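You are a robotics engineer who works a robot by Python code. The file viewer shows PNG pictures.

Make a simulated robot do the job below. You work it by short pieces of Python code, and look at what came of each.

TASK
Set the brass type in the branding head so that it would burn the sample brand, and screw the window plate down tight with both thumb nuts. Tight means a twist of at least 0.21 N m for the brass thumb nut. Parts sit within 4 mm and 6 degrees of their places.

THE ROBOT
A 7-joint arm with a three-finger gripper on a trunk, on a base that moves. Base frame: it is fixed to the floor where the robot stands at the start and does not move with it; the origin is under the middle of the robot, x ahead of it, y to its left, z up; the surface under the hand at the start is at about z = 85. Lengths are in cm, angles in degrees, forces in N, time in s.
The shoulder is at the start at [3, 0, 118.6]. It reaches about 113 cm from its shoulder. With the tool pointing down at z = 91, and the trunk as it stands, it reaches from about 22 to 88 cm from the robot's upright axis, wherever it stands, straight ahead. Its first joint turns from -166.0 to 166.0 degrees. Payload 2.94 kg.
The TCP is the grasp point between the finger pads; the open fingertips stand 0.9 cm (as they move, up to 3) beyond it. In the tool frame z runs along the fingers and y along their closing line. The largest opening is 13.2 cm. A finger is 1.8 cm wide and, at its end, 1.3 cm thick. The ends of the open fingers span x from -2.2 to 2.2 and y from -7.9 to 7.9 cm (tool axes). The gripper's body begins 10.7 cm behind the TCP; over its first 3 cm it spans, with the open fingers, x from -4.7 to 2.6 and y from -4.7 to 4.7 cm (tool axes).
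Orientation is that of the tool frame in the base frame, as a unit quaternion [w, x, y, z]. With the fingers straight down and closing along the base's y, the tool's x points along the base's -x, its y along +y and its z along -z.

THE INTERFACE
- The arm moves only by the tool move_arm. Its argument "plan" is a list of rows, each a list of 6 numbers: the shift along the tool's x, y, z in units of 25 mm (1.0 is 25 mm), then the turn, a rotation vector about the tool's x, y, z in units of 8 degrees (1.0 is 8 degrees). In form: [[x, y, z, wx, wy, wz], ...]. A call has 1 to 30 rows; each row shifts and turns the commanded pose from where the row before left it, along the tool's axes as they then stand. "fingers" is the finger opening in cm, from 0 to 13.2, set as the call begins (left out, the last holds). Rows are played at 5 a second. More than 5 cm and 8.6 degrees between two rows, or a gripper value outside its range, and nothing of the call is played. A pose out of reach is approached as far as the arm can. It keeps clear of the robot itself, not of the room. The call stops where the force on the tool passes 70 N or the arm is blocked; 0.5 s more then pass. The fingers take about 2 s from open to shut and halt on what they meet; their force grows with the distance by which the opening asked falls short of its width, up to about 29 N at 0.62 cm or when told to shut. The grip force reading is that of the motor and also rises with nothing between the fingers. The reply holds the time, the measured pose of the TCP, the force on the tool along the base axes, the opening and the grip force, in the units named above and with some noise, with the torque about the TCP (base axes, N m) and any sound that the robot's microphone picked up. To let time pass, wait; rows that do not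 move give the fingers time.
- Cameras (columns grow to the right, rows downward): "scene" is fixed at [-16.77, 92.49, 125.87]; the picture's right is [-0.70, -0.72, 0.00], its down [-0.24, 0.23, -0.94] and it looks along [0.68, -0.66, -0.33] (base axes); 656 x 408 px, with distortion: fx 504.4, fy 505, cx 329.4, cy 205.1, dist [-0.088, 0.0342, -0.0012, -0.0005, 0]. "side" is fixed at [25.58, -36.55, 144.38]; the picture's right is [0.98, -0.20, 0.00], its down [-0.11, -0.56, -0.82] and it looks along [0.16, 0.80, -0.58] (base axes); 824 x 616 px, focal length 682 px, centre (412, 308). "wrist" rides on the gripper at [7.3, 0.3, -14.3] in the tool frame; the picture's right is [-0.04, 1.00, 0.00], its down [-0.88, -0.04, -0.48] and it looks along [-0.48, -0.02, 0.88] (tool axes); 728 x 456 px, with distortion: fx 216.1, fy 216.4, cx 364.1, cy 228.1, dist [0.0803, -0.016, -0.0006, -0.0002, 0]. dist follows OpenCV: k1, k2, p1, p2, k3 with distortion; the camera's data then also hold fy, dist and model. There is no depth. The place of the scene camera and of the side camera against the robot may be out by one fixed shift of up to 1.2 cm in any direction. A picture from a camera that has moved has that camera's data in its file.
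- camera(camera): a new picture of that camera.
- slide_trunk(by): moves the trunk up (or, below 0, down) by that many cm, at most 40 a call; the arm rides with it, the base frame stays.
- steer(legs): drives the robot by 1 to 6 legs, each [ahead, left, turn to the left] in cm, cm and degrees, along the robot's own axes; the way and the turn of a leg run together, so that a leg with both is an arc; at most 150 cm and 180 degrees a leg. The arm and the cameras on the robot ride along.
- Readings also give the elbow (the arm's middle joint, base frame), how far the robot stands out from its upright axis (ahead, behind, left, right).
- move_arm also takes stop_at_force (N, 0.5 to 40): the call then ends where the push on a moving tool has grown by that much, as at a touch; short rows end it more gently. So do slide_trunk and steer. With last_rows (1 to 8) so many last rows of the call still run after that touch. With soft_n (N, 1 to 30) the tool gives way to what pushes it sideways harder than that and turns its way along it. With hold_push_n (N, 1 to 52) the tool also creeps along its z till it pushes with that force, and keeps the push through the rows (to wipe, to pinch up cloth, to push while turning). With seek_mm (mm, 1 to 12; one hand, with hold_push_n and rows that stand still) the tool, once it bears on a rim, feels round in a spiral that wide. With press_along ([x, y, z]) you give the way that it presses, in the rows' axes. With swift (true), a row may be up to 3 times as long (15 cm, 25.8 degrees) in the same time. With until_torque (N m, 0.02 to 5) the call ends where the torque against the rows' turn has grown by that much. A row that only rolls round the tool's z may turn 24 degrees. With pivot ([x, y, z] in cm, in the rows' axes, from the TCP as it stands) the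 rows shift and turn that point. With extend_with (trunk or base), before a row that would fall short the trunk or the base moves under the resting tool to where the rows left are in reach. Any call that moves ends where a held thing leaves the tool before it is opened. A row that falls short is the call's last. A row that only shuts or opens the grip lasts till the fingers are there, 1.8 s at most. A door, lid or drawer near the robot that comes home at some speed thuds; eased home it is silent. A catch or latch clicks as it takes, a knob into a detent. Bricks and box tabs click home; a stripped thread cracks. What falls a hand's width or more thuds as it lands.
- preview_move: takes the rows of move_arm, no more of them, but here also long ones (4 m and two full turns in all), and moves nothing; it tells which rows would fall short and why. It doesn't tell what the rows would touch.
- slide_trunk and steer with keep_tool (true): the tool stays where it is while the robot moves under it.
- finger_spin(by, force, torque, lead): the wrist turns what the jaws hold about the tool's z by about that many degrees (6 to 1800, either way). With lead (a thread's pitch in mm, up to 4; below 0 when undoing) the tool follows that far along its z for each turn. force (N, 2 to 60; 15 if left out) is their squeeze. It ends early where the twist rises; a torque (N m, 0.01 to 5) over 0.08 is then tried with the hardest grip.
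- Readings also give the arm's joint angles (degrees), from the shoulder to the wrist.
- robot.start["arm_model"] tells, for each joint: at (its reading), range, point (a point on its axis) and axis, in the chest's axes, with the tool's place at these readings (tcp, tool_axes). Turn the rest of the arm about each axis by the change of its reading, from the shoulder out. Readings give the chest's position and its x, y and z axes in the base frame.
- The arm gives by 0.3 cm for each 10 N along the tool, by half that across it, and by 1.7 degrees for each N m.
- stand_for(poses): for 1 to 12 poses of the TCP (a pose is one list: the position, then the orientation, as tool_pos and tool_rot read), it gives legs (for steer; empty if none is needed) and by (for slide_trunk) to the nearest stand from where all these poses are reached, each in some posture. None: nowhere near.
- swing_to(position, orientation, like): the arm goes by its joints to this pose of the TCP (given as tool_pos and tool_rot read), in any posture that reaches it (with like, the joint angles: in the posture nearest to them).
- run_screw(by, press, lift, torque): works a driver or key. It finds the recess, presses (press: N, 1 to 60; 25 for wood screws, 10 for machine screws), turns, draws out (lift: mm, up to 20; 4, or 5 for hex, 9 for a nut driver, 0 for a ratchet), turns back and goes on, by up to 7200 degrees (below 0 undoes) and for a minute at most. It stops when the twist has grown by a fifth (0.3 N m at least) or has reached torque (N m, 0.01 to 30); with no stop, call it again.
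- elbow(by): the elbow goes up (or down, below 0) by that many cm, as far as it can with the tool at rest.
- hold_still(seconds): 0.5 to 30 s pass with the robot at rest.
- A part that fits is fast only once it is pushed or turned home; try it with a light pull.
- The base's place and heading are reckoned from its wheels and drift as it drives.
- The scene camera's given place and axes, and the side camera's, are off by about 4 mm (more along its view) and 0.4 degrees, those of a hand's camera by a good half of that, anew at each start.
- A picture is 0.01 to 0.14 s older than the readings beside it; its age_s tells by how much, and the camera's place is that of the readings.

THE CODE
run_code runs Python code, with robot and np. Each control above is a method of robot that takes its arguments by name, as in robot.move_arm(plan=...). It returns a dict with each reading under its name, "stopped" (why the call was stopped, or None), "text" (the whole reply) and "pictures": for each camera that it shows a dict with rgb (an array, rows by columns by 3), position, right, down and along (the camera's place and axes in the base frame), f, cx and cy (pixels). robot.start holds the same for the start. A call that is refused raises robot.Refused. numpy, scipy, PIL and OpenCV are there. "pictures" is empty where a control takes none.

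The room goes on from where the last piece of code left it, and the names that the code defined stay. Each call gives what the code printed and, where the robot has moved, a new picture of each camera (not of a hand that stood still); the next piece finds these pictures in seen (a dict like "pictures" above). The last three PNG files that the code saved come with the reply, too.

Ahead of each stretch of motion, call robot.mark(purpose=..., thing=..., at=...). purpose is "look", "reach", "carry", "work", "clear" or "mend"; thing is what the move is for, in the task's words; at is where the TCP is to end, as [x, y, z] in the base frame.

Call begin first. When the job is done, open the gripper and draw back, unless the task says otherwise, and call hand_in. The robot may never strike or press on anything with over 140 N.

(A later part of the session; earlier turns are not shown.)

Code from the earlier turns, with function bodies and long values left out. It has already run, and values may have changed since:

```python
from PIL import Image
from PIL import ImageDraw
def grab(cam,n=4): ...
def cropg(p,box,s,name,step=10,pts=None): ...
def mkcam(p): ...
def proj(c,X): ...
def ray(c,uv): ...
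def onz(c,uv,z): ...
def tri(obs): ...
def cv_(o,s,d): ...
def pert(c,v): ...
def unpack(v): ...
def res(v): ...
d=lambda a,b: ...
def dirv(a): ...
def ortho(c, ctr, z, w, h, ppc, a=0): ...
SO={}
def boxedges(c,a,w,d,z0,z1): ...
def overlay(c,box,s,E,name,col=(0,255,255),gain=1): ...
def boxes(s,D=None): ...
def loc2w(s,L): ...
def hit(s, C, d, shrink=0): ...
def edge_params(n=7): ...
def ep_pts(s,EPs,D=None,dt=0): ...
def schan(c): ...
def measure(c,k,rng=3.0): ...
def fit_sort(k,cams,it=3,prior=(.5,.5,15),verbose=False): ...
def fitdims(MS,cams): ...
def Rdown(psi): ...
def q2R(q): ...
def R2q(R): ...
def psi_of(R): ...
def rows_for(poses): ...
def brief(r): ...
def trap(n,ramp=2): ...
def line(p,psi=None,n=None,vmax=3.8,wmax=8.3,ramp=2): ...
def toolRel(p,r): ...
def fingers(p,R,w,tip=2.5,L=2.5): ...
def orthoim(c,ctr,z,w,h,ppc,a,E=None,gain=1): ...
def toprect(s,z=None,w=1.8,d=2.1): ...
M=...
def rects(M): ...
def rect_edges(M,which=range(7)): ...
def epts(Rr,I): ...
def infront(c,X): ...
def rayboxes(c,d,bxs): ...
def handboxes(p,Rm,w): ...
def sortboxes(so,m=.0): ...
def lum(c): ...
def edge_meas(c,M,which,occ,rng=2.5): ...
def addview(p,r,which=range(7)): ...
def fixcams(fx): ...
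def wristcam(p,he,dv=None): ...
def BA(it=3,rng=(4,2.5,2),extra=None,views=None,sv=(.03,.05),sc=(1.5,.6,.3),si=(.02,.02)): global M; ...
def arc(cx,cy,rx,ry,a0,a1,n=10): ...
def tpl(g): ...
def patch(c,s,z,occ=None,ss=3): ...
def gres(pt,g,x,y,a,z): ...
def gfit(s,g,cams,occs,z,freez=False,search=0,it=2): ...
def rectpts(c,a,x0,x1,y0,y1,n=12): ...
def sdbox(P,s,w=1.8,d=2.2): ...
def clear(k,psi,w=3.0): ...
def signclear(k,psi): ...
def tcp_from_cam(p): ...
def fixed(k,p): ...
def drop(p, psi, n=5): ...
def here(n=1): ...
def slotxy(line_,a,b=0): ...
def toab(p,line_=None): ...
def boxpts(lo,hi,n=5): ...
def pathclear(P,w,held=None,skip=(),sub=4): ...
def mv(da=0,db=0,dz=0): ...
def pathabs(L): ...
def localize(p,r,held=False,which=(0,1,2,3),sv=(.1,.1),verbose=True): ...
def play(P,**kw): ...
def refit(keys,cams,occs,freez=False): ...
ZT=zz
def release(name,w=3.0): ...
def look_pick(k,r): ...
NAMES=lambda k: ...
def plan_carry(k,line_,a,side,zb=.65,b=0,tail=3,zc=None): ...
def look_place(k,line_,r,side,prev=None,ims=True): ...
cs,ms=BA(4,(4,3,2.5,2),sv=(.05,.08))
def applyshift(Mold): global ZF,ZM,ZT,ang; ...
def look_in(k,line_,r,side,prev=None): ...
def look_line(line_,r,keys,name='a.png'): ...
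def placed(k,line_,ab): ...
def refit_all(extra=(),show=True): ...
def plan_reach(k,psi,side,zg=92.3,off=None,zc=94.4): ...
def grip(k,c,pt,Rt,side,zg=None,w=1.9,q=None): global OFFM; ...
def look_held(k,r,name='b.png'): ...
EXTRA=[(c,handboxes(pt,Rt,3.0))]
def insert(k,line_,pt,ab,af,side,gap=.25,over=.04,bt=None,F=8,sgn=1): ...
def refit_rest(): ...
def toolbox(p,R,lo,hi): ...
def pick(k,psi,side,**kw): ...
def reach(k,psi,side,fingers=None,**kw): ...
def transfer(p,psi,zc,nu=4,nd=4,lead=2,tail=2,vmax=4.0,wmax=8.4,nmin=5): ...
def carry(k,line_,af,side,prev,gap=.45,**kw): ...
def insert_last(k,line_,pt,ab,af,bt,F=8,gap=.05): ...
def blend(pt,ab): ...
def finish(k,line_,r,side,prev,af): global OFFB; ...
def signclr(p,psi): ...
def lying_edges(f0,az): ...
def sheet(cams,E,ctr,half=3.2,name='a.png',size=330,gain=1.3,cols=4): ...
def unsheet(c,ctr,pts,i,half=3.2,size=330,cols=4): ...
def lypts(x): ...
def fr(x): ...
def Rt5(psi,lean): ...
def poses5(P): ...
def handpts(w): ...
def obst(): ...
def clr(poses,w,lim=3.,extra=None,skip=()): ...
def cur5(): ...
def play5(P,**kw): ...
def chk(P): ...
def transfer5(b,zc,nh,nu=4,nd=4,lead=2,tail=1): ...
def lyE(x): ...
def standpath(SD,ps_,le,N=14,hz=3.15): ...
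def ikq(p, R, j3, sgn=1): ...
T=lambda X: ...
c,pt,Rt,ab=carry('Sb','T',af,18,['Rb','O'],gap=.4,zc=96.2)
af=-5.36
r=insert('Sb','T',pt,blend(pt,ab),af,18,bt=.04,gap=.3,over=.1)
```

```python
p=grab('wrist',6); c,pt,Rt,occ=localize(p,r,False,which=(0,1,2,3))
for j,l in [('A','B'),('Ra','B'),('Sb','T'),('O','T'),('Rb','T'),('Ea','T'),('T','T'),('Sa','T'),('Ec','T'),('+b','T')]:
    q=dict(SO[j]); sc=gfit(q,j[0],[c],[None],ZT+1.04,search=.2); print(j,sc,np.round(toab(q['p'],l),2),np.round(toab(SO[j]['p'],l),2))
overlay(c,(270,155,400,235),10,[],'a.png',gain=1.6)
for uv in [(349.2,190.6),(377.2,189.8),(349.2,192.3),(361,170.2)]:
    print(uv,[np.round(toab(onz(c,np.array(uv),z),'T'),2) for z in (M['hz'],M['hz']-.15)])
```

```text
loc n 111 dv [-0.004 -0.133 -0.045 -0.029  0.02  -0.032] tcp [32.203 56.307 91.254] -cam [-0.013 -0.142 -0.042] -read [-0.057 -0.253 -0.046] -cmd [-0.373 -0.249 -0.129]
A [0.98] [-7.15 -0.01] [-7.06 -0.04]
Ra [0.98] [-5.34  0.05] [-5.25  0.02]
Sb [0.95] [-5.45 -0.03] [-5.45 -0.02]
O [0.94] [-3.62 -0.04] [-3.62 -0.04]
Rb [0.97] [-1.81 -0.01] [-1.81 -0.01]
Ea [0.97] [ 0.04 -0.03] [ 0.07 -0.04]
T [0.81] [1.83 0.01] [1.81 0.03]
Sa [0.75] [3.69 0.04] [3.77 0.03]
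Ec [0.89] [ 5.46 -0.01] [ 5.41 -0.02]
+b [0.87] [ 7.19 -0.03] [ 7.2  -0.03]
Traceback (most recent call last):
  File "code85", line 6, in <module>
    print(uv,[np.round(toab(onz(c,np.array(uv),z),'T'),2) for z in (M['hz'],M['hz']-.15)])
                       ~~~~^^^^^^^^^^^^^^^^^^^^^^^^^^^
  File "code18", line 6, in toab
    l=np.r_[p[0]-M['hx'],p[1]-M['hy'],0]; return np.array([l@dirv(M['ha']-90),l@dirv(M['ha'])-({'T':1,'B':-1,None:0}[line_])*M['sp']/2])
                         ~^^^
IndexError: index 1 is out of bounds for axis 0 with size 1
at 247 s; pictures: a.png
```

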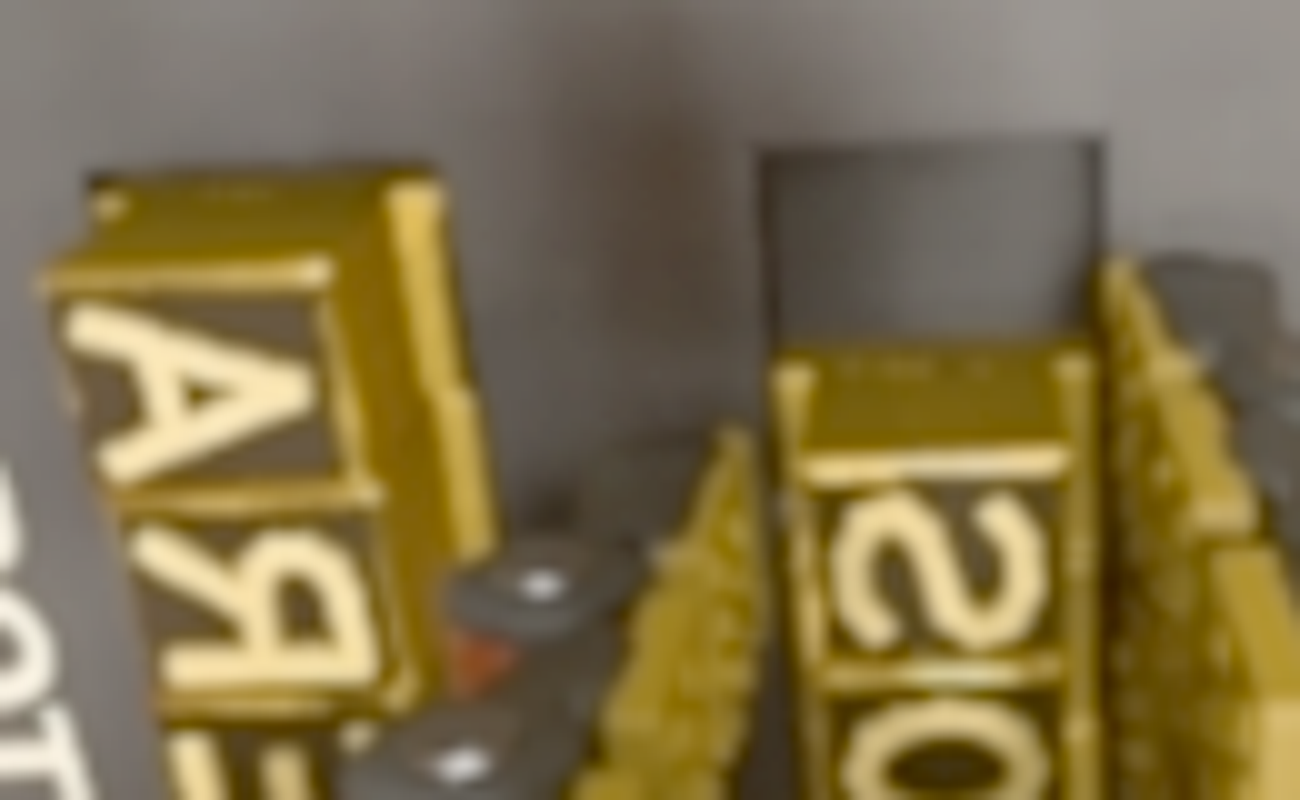

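```python
for j,l in [('A','B'),('Ra','B')]: pass
refit_rest(); print(SO['+a'],signclr(SO['+a']['p'],SO['+a']['a']))
OFFM=np.array([-.24,-.22,.0])
r=pick('+a',SO['+a']['a'],18)
af=-7.25
c,pt,Rt,ab=carry('+a','T',af,18,['O','Sb'],gap=.33,zc=95.2)
```

```text
{'p': array([55.444, 58.45 , 88.806]), 'a': np.float64(20.18638468130251), 'h': 3.3, 'z0': np.float64(85.27614052481046)} 4.4
11 rows; clear {'O': (0.07, 0), 'Sb': (0.08, 0), 'Rb': (0.51, 0), '+a': (0.35, 11)}
t 250.0 pos [55.47 58.34 92.24] err [-0.213 -0.276 -0.06 ] rot err [ 0.282 -0.197 -0.396] F [-0.3, 0.7, 0.7] T [-0.01, 0.0, -0.04] w 2.95 0.0 J7 118.2 stop None
loc n 112 dv [ 0.036 -0.04  -0.003  0.053 -0.04   0.055] tcp [55.478 58.251 92.321] -cam [ 0.053 -0.025 -0.008] -read [ 0.008 -0.089  0.081] -cmd [-0.204 -0.365  0.021]
glyph [0.95] moved [-0.    -0.012  0.   ] -0.7 in hand [0.175 0.02  3.516] model in hand [0.187 0.024 3.516]
t 251.5 pos [55.5  58.63 90.21] err [-0.14  -0.104  0.011] rot err [ 0.188 -0.131 -0.396] F [0.0, 0.1, -0.8] T [0.0, 0.0, 0.02] w 2.95 0.1 J7 118.4 stop None
t 252.6 pos [55.55 58.66 90.23] err [-0.09  -0.074  0.031] rot err [-0.16  -0.028 -0.236] F [0.5, 0.1, 0.0] T [-0.03, -0.01, -0.04] w 2.22 17.3 J7 118.1 stop None
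loc n 104 dv [ 0.017 -0.126  0.017  0.012 -0.043  0.043] tcp [55.438 58.574 90.154] -cam [ 0.033 -0.122  0.017] -read [-0.112 -0.086 -0.076] -cmd [-0.203 -0.159 -0.044]
model in hand [-0.133 -0.043  1.348] hz 4.88
glyph [0.98] in hand [-0.131  0.026  1.348] yaw -0.2
offset -0.1306504086130445
Traceback (most recent call last):
  File "code86", line 4, in <module>
    r=pick('+a',SO['+a']['a'],18)
  File "code45", line 13, in pick
    r=grip(k,c,pt,Rt,side,q=q,w=WG); look_held(k,r); print('offset',s['ih'][0]); assert -.1<s['ih'][0]<.34,'off centre'
                                                                                        ^^^^^^^^^^^^^^^^^^
AssertionError: off centre
at 253 s; pictures: scene, wrist, side, a.png, c.png, b.png
```

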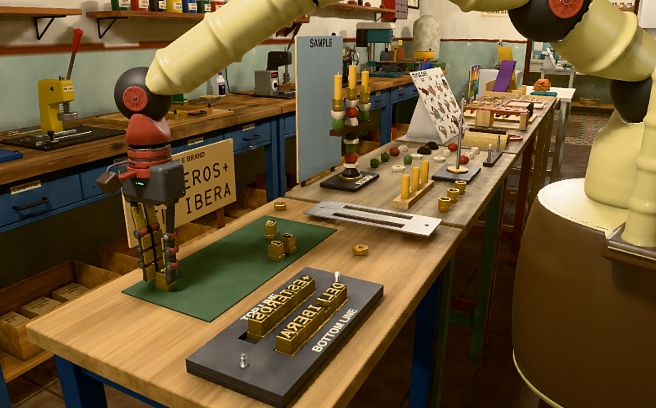

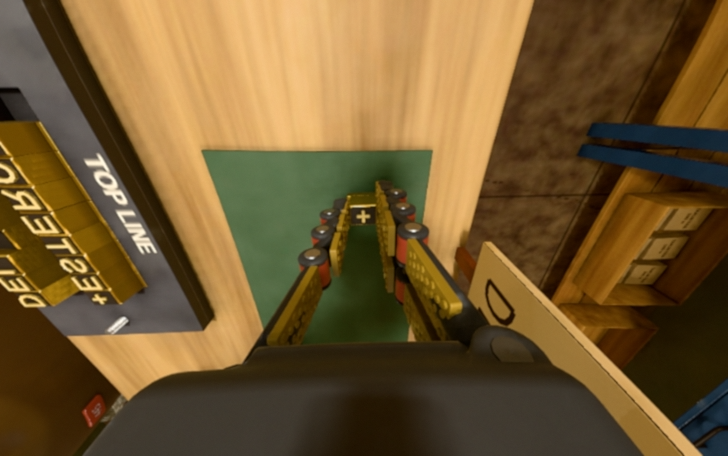

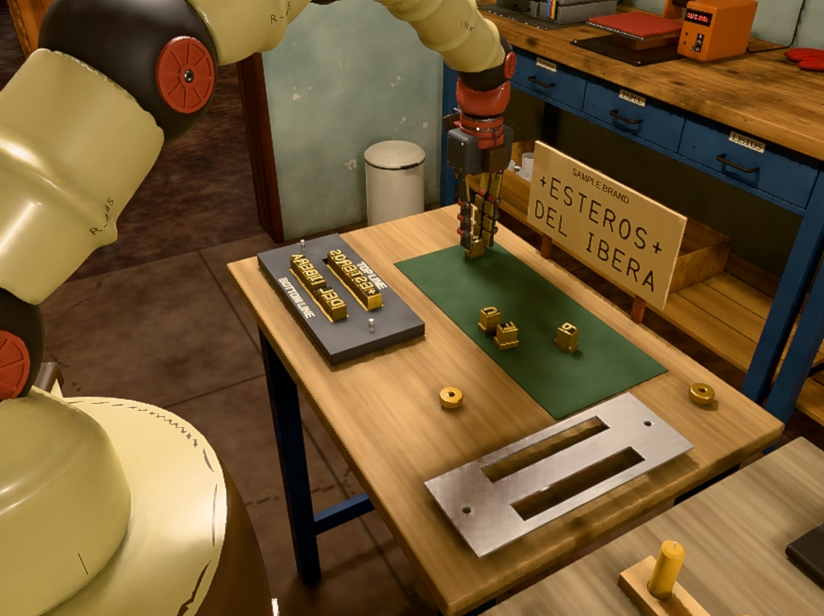

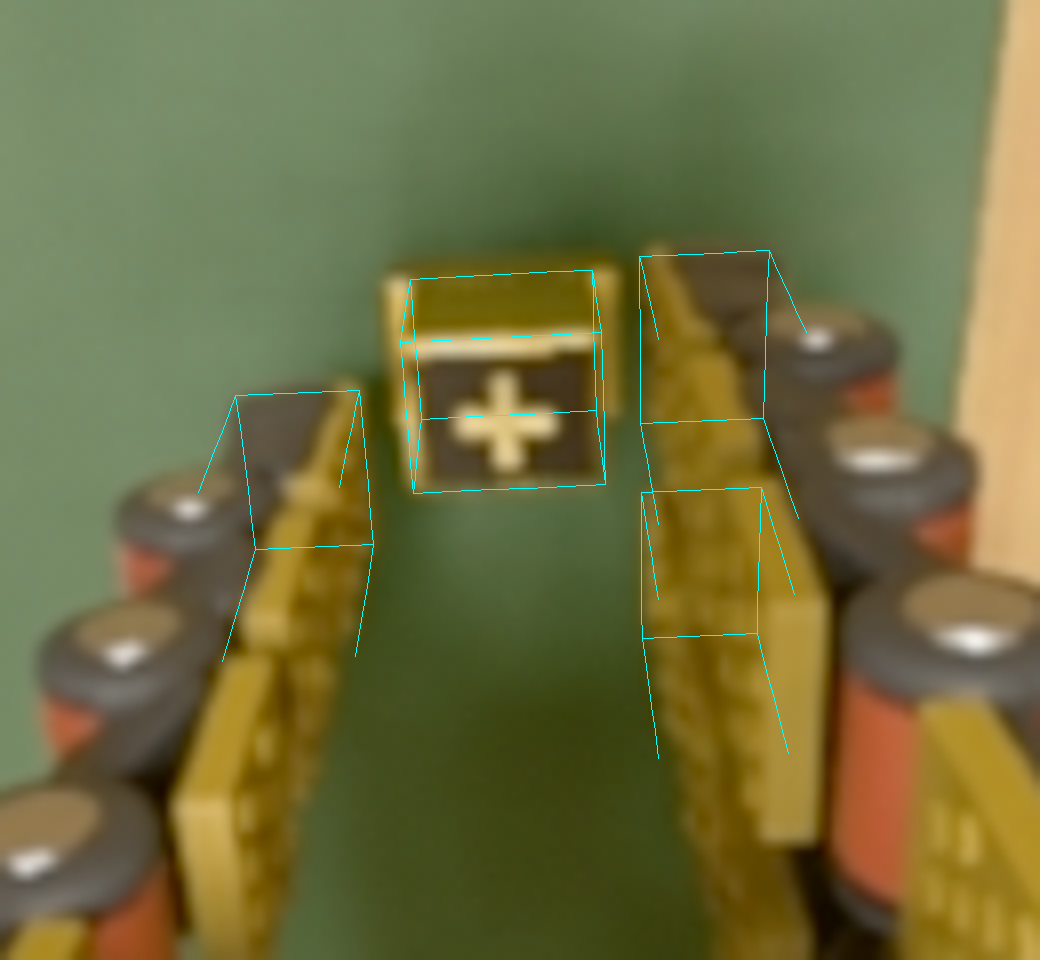

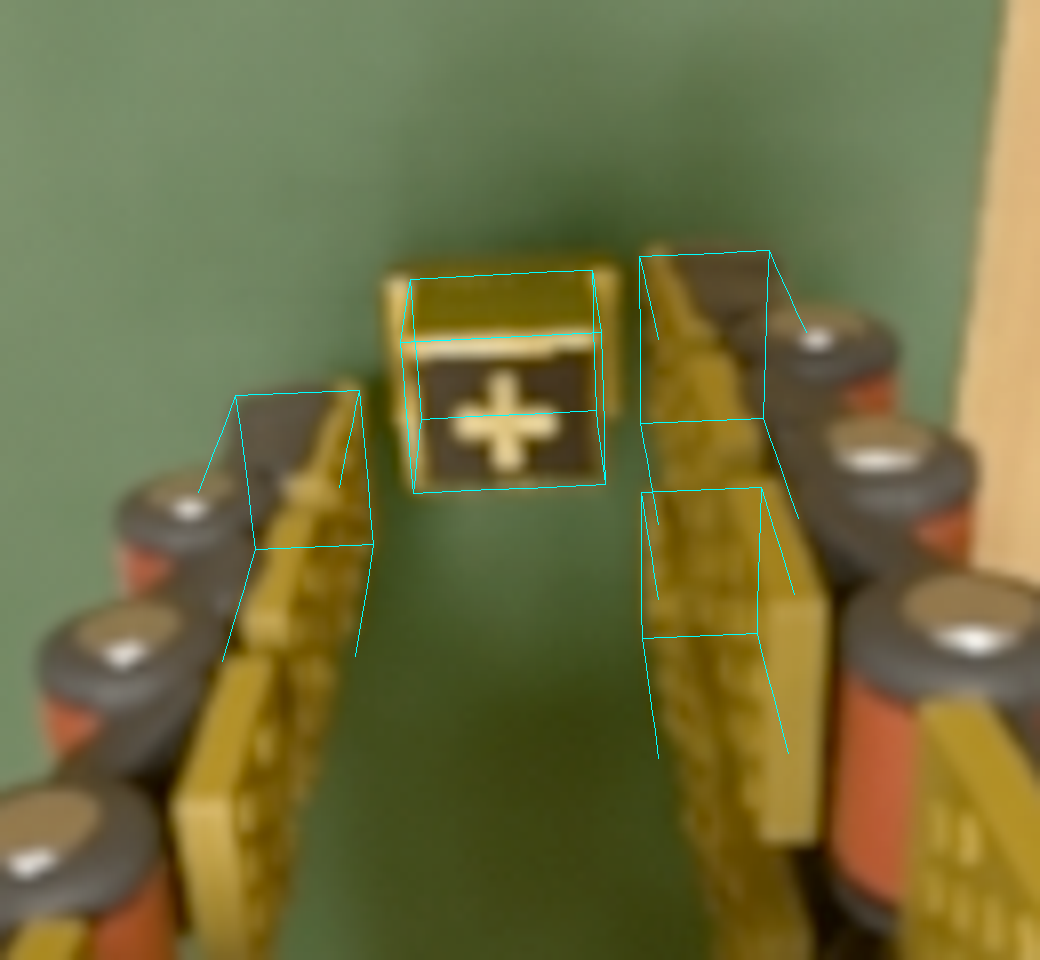

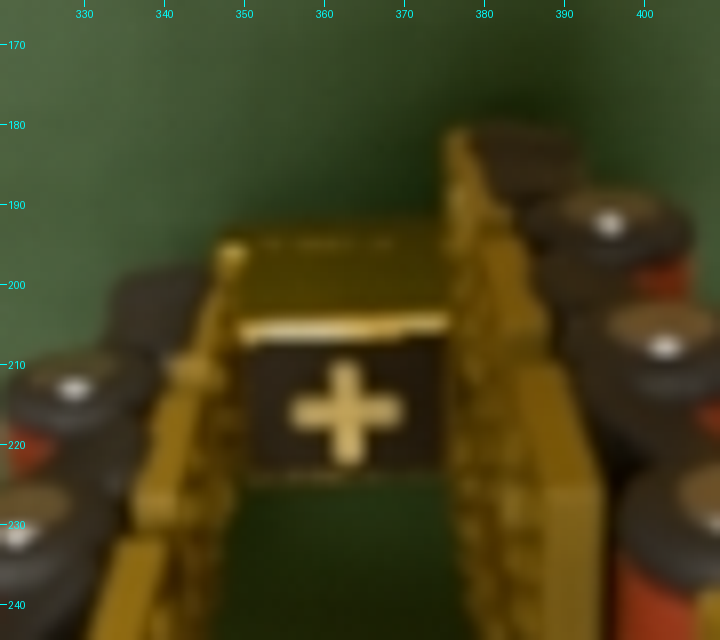

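```python
af=-7.25
c,pt,Rt,ab=carry('+a','T',af,18,['O','Sb'],gap=.33,zc=94.6)
```

```text
13 rows; clear {'Sb': (-0.1, 8)}
t 255.8 pos [31.61 58.91 92.98] err [-0.206 -0.022 -0.041] rot err [ 0.026 -0.16  -0.131] F [0.0, -0.2, -1.0] T [-0.02, 0.0, 0.02] w 2.22 16.6 J7 136.3 stop None
loc n 97 dv [ 0.029 -0.06  -0.157  0.02   0.065  0.023] tcp [31.547 58.649 92.985] -cam [ 0.016 -0.054 -0.162] -read [-0.063 -0.261  0.005] -cmd [-0.269 -0.284 -0.036]
glyph [0.97] held ab [-7.524  0.044] in hand [-0.125  0.035  1.348] bottom over head 0.74 tilt/yaw [ 0.144  0.007 -0.118]
 prev O [0.94] [-3.6   -0.023] model [-3.624 -0.038]
 prev Sb None [-5.446 -0.024] model [-5.446 -0.024]
at 256 s; pictures: scene, wrist, side, a.png
```

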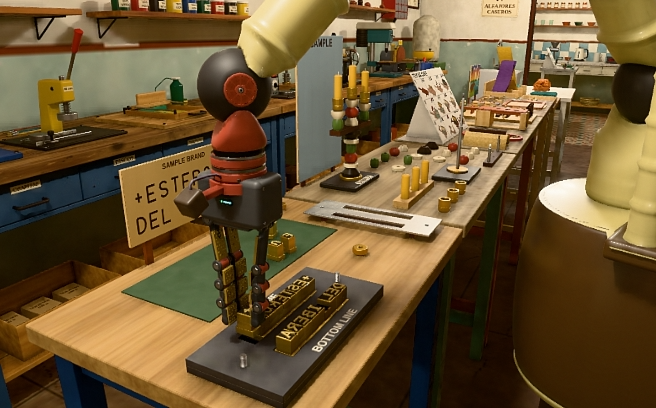

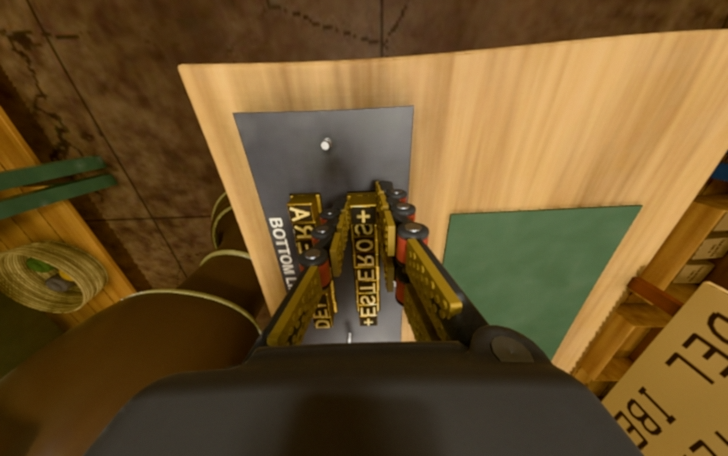

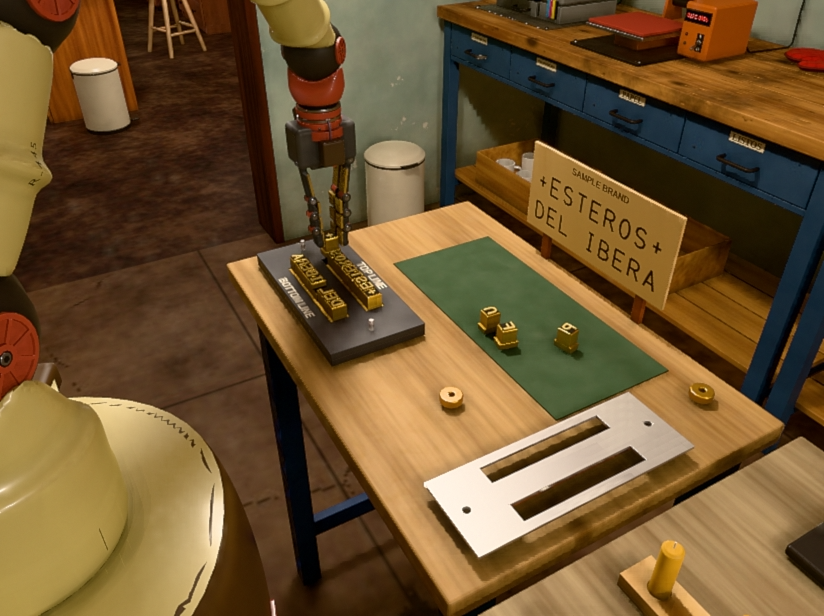

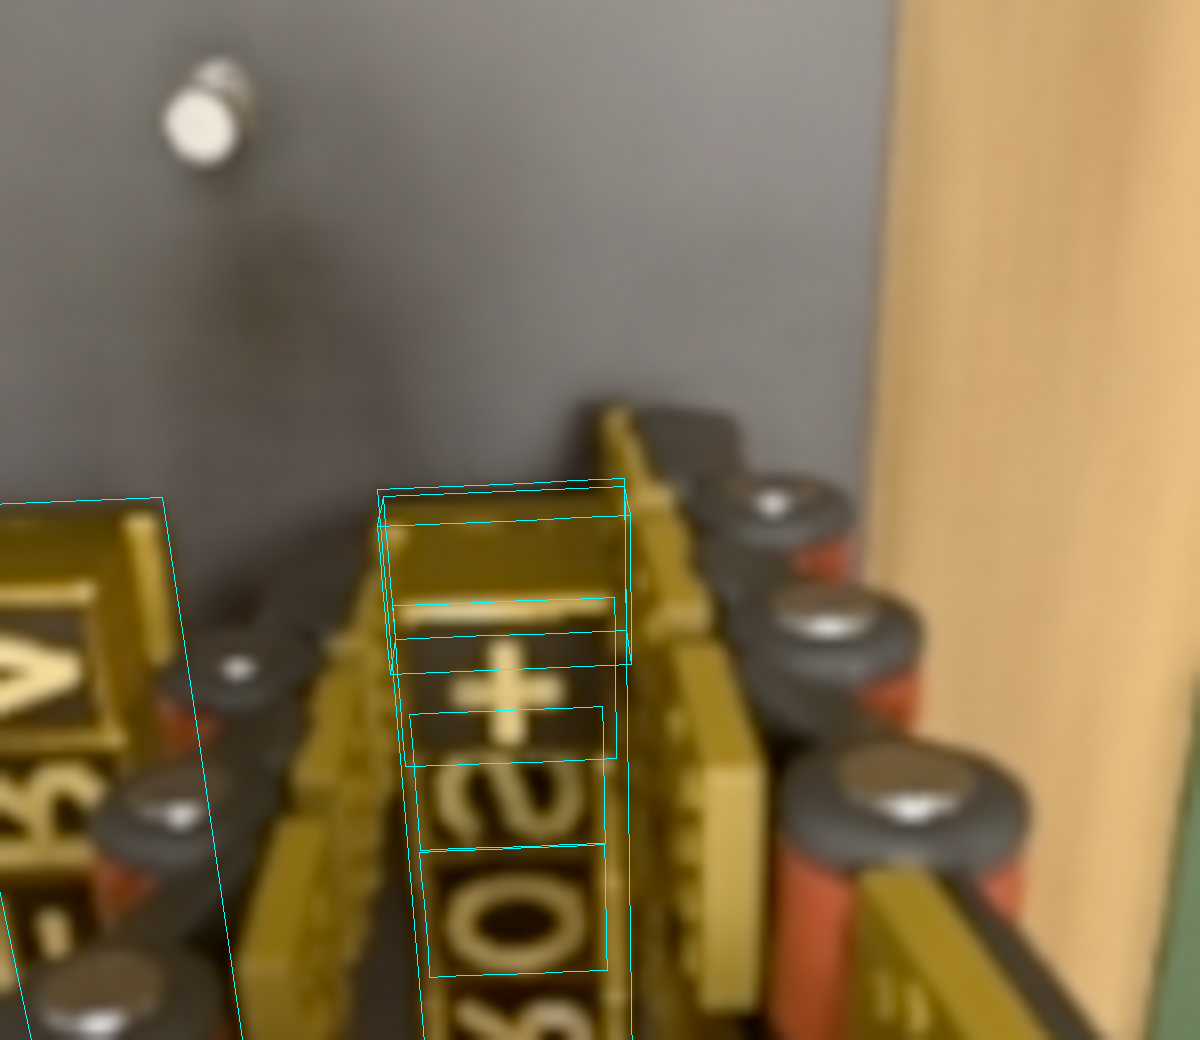

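```python
af=-7.22; SO['+a']['hz']-=.05
r=insert_last('+a','T',pt,blend(pt,ab),af,bt=.03,gap=.04); print(finish('+a','T',r,18,['O','Sb'],af-.03))
```

```text
hover offset b -0.34 usual -0.37
t 258.1 pos [31.71 58.68 91.22] err [-0.189 -0.002 -0.018] rot err [-0.16  -0.026 -0.131] F [-2.6, -1.3, 0.0] T [-0.08, 0.14, 0.02] w 2.22 17.1 J7 136.0 stop None
loc n 99 dv [ 0.075 -0.006 -0.099  0.072 -0.002 -0.035] tcp [31.664 58.425 91.176] -cam [ 0.071  0.011 -0.108] -read [-0.046 -0.255 -0.044] -cmd [-0.235 -0.257 -0.061]
glyph [0.98] held ab [-7.296  0.083] in hand [-0.1    0.037  1.298] bottom over head -1.02 tilt/yaw [-0.086  0.155 -0.126]
 prev Sb [0.94] [-5.446 -0.005] model [-5.446 -0.024]
t 259.2 pos [31.82 58.71 91.2 ] err [-0.079  0.028 -0.038] rot err [ 0.144 -0.387 -0.131] F [0.2, -0.3, -0.4] T [0.0, 0.0, 0.0] w 2.98 0.0 J7 136.1 stop None
loc n 96 dv [ 0.075 -0.065 -0.02   0.048  0.012 -0.025] tcp [31.741 58.557 91.174] -cam [ 0.069 -0.054 -0.026] -read [-0.079 -0.153 -0.026] -cmd [-0.158 -0.125 -0.063]
  O [0.96] [-3.642 -0.035] 2.4
  Sb [0.92] [-5.48  -0.034] 0.2
  +a [0.99] [-7.409  0.061] -0.0
True
at 259 s; pictures: scene, wrist, side, a.png, d.png
```

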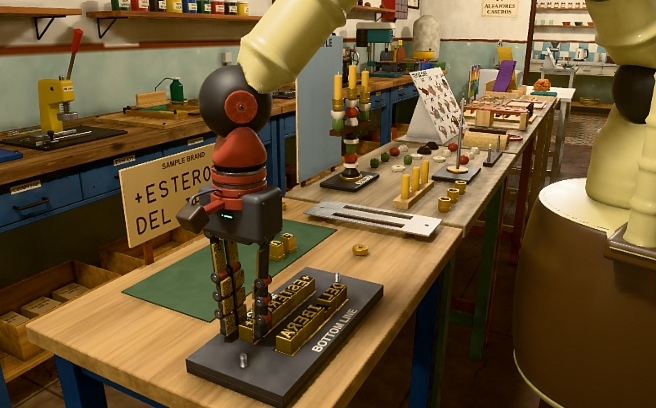

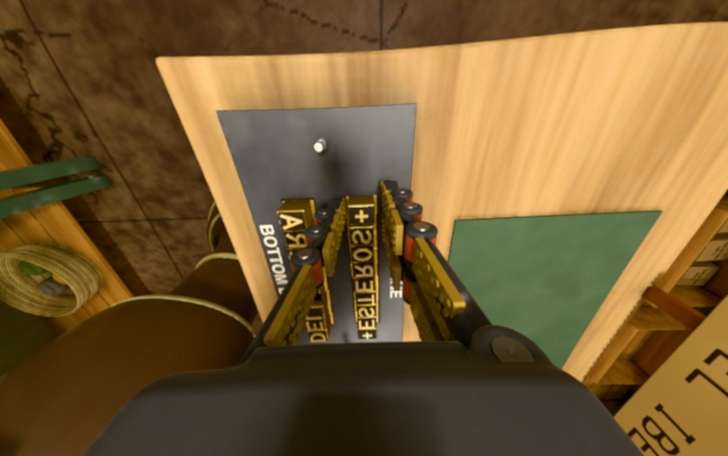

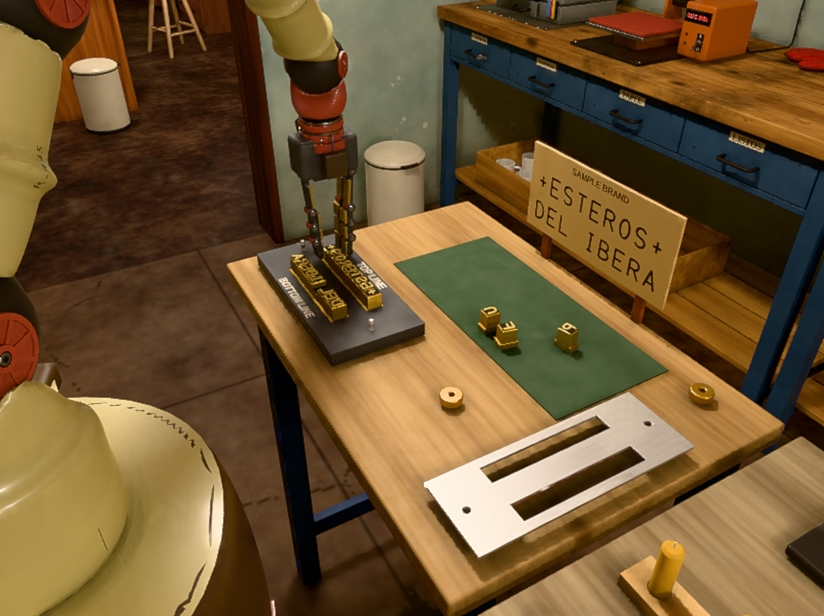

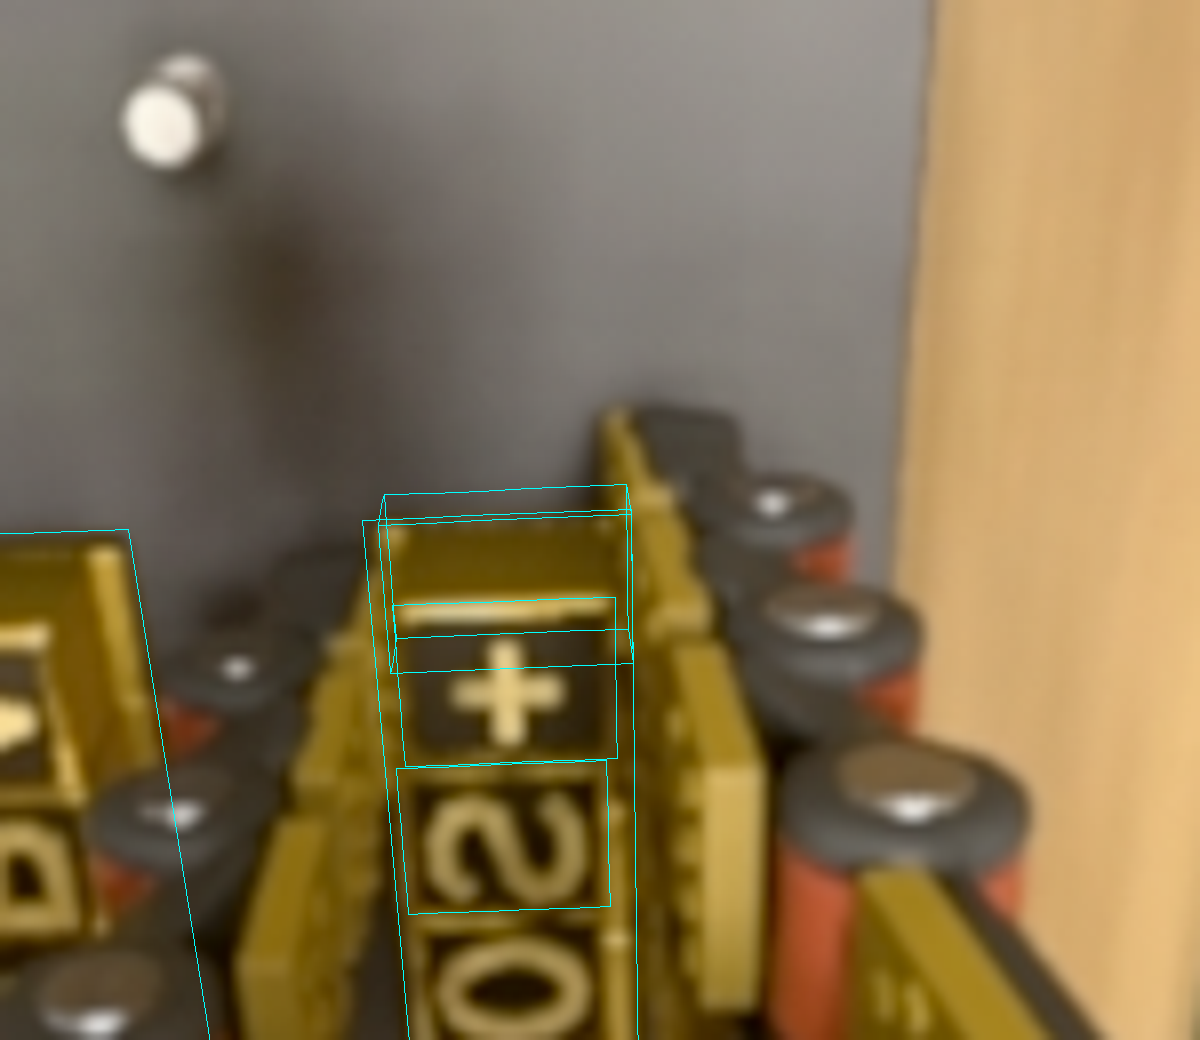

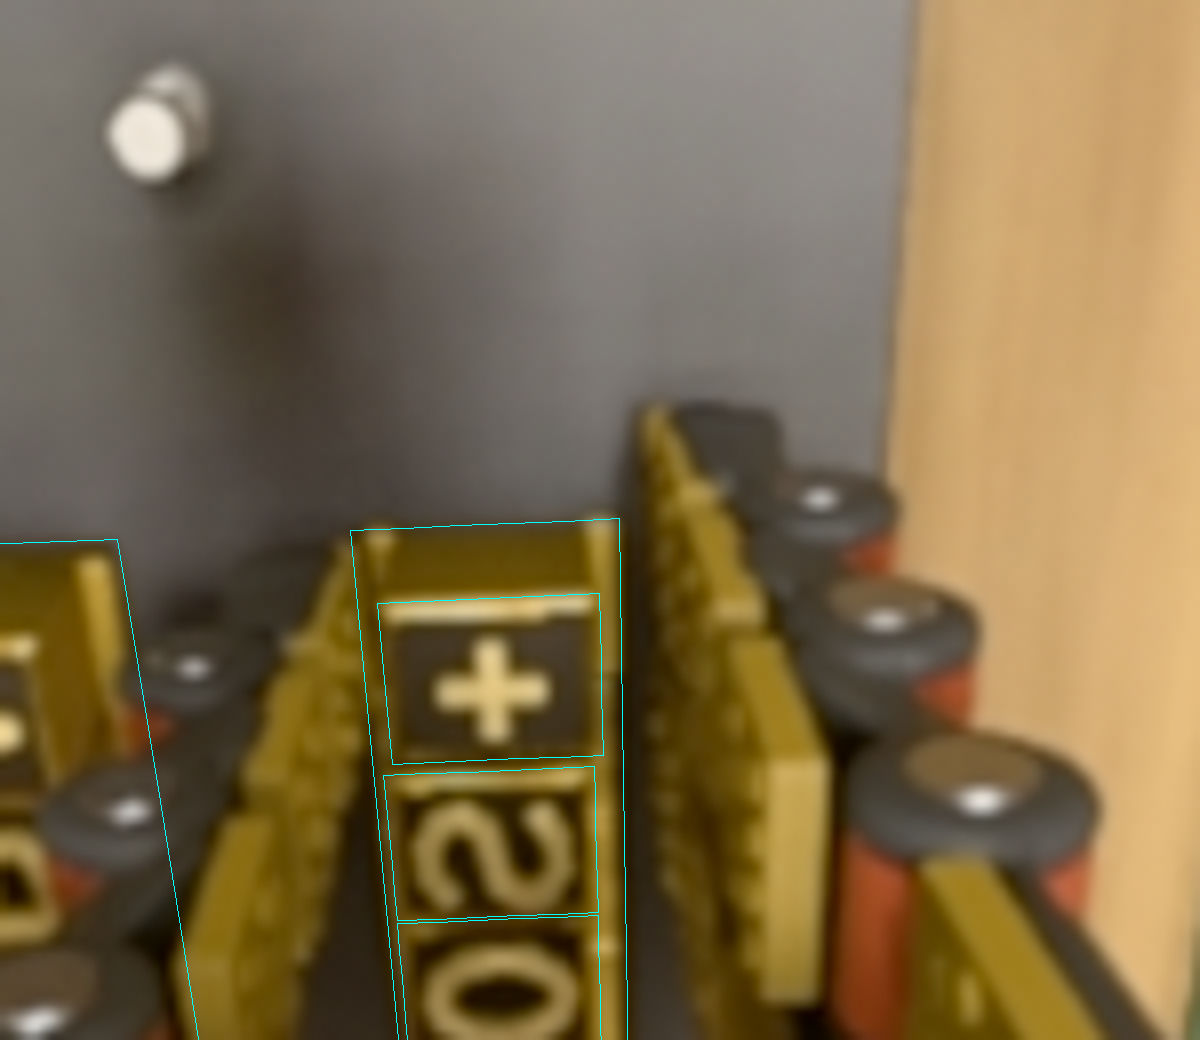

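```python
p=grab('wrist',8); cH,pt,Rt,occ=localize(p,r,False,which=(0,1,2,3))
ps=grab('side',8); cS=fixed('side',ps); pc=grab('scene',8); cC=fixed('scene',pc)
ALL=[cS,cC]+cs[2:]+[e[0] for e in EXTRA]+[cH]
PC=np.array([M['px'],M['py'],M['pz']])
def vis(c,X):
    uv=proj(c,np.array([X]))[0]; l=c['R']@(X-c['C']); H,W=c['rgb'].shape[:2]
    return l[2]>0 and np.hypot(l[0],l[1])/l[2]<2.1 and 5<uv[0]<W-5 and 5<uv[1]<(H-5 if H!=456 else 345)
for nm,X in [('plate',PC),('hole near',np.r_[40.2,6.4,87.13]),('hole far',np.r_[64.3,14.2,87.13]),('n1',np.r_[43,24.3,86.6]),('n2',np.r_[74.1,18.9,86.6]),('stud+',np.r_[slotxy(None,12.65,0),89]),('stud-',np.r_[slotxy(None,-12.65,0),89])]:
    print(nm,[(i,int(np.linalg.norm(c['C']-X))) for i,c in enumerate(ALL) if vis(c,X)])
cropg(ps,(410,370,730,570),4,'a.png',step=20); cropg(pc,(290,180,460,265),7,'b.png')
```

```text
loc n 97 dv [ 0.079 -0.066 -0.017  0.047  0.019 -0.022] tcp [31.743 58.557 91.176] -cam [ 0.071 -0.055 -0.024] -read [ 0.033 -0.123 -0.044] -cmd [-0.156 -0.126 -0.061]
plate [(0, 78), (1, 112), (2, 46), (3, 25), (4, 20), (17, 40), (19, 32), (20, 36), (21, 24)]
hole near [(0, 72), (1, 108), (2, 45), (17, 47), (19, 41), (20, 45)]
hole far [(0, 85), (1, 117), (2, 50), (3, 28), (4, 23), (14, 37), (17, 37), (19, 27), (20, 31), (21, 24)]
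n1 [(0, 85), (1, 97), (2, 46), (3, 25), (5, 36), (6, 34), (9, 41), (17, 32), (19, 31), (20, 32)]
n2 [(0, 93), (1, 122), (2, 56), (3, 33), (4, 30), (13, 40), (14, 41), (18, 39), (19, 26), (20, 29), (21, 29)]
stud+ [(0, 92), (1, 81), (2, 49), (5, 22), (6, 20), (7, 18), (9, 36), (16, 31), (18, 38), (22, 38)]
stud- [(0, 112), (1, 62), (7, 30), (8, 41), (11, 36), (23, 17)]
at 259 s; pictures: a.png, b.png
```

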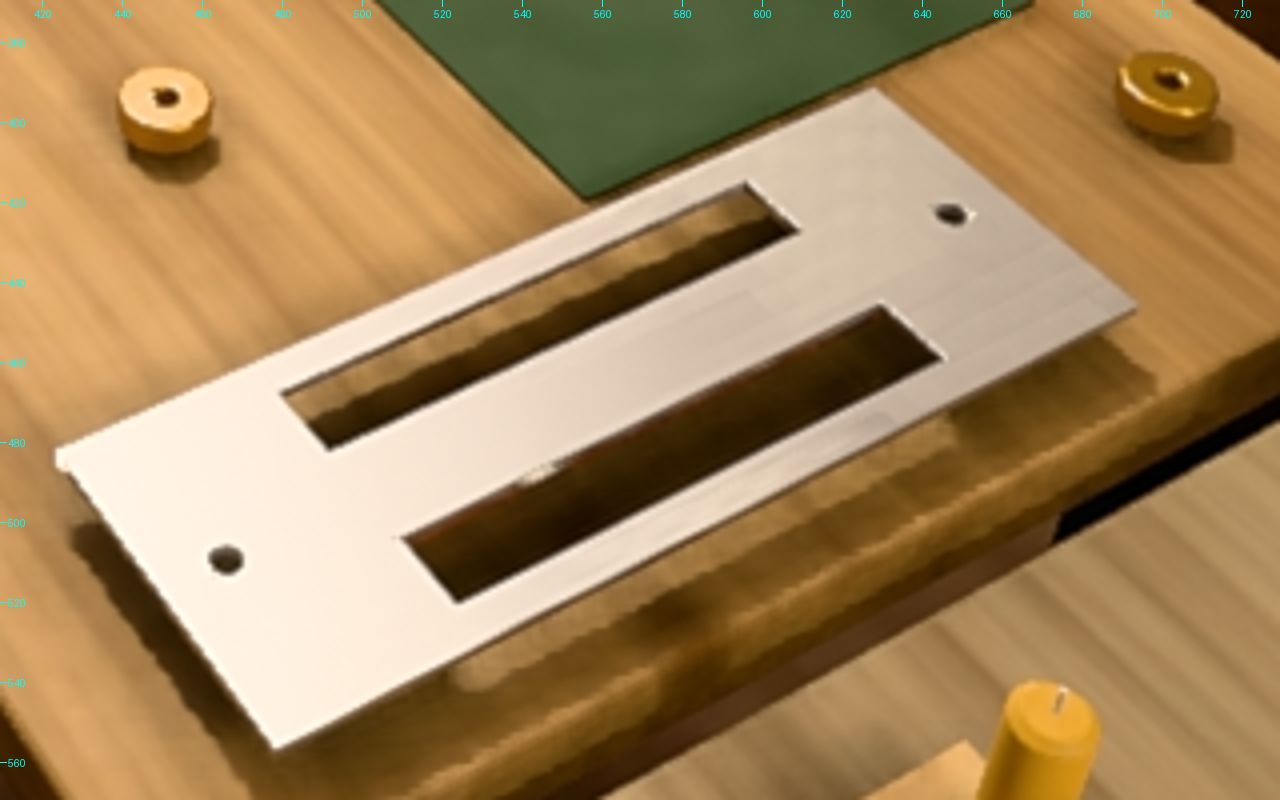

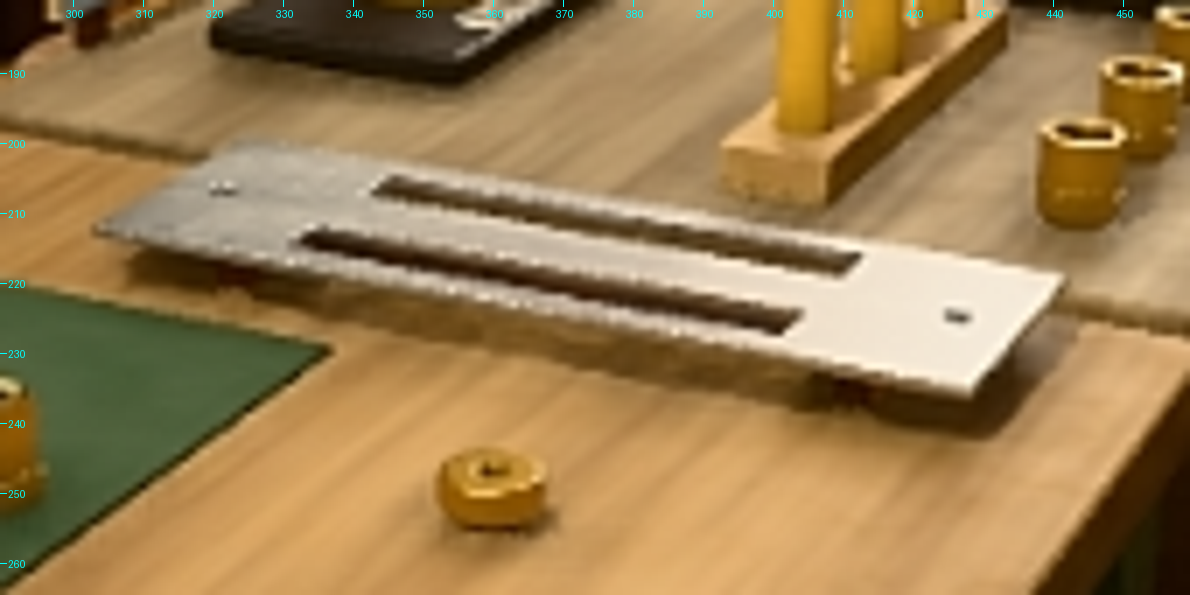

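```python
def sheet2(cams,E,ctr,half=3.2,name='a.png',size=330,gain=1.3,cols=4):
    ims=[]
    for c in cams:
        uv=proj(c,np.array([ctr]))[0]; f=np.linalg.norm(proj(c,np.array([ctr+c['R'][0]*1.0]))[0]-uv)
        h=int(half*f)+1; box=(int(uv[0])-h,int(uv[1])-h,int(uv[0])+h,int(uv[1])+h); s=size/(2*h)
        rgb=(255*(c['rgb']/255.)**(1/gain)).astype(np.uint8); im=Image.fromarray(rgb).crop(box).resize((size,size),Image.BICUBIC); d=ImageDraw.Draw(im)
        for a_,b_ in E:
            q=proj(c,np.linspace(a_,b_,4)); d.line([tuple(x) for x in (q-box[:2]+.5)*s],fill=(0,255,255))
        ims.append(im)
    W=Image.new('RGB',(size*cols,size*((len(ims)+cols-1)//cols)))
    for i,im in enumerate(ims): W.paste(im,((i%cols)*size,(i//cols)*size))
    W.save(name)
sheet2([ALL[i] for i in (3,4,21,19)],[],PC,half=15,size=640,cols=2,gain=1.2)
def circ(c0,r_,n=16): 
    t=np.linspace(0,2*np.pi,n+1); Q=np.array(c0)+np.c_[r_*np.cos(t),r_*np.sin(t),0*t]; return list(zip(Q[:-1],Q[1:]))
def studE(a,b,zt,r_=.33): return circ(np.r_[slotxy(None,a,b),zt],r_)+circ(np.r_[slotxy(None,a,b),M['hz']],r_)
sheet2([ALL[i] for i in (0,1,5,6,7,9,16,18)],studE(12.65,0,89.06),np.r_[slotxy(None,12.65,0),88.2],half=1.8,name='b.png',gain=1)
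sheet2([ALL[i] for i in (0,1,7,8,11,23)],studE(-12.65,0,89.06),np.r_[slotxy(None,-12.65,0),88.2],half=1.8,name='c.png',gain=1)
```

```text
at 259 s; pictures: a.png, b.png, c.png
```

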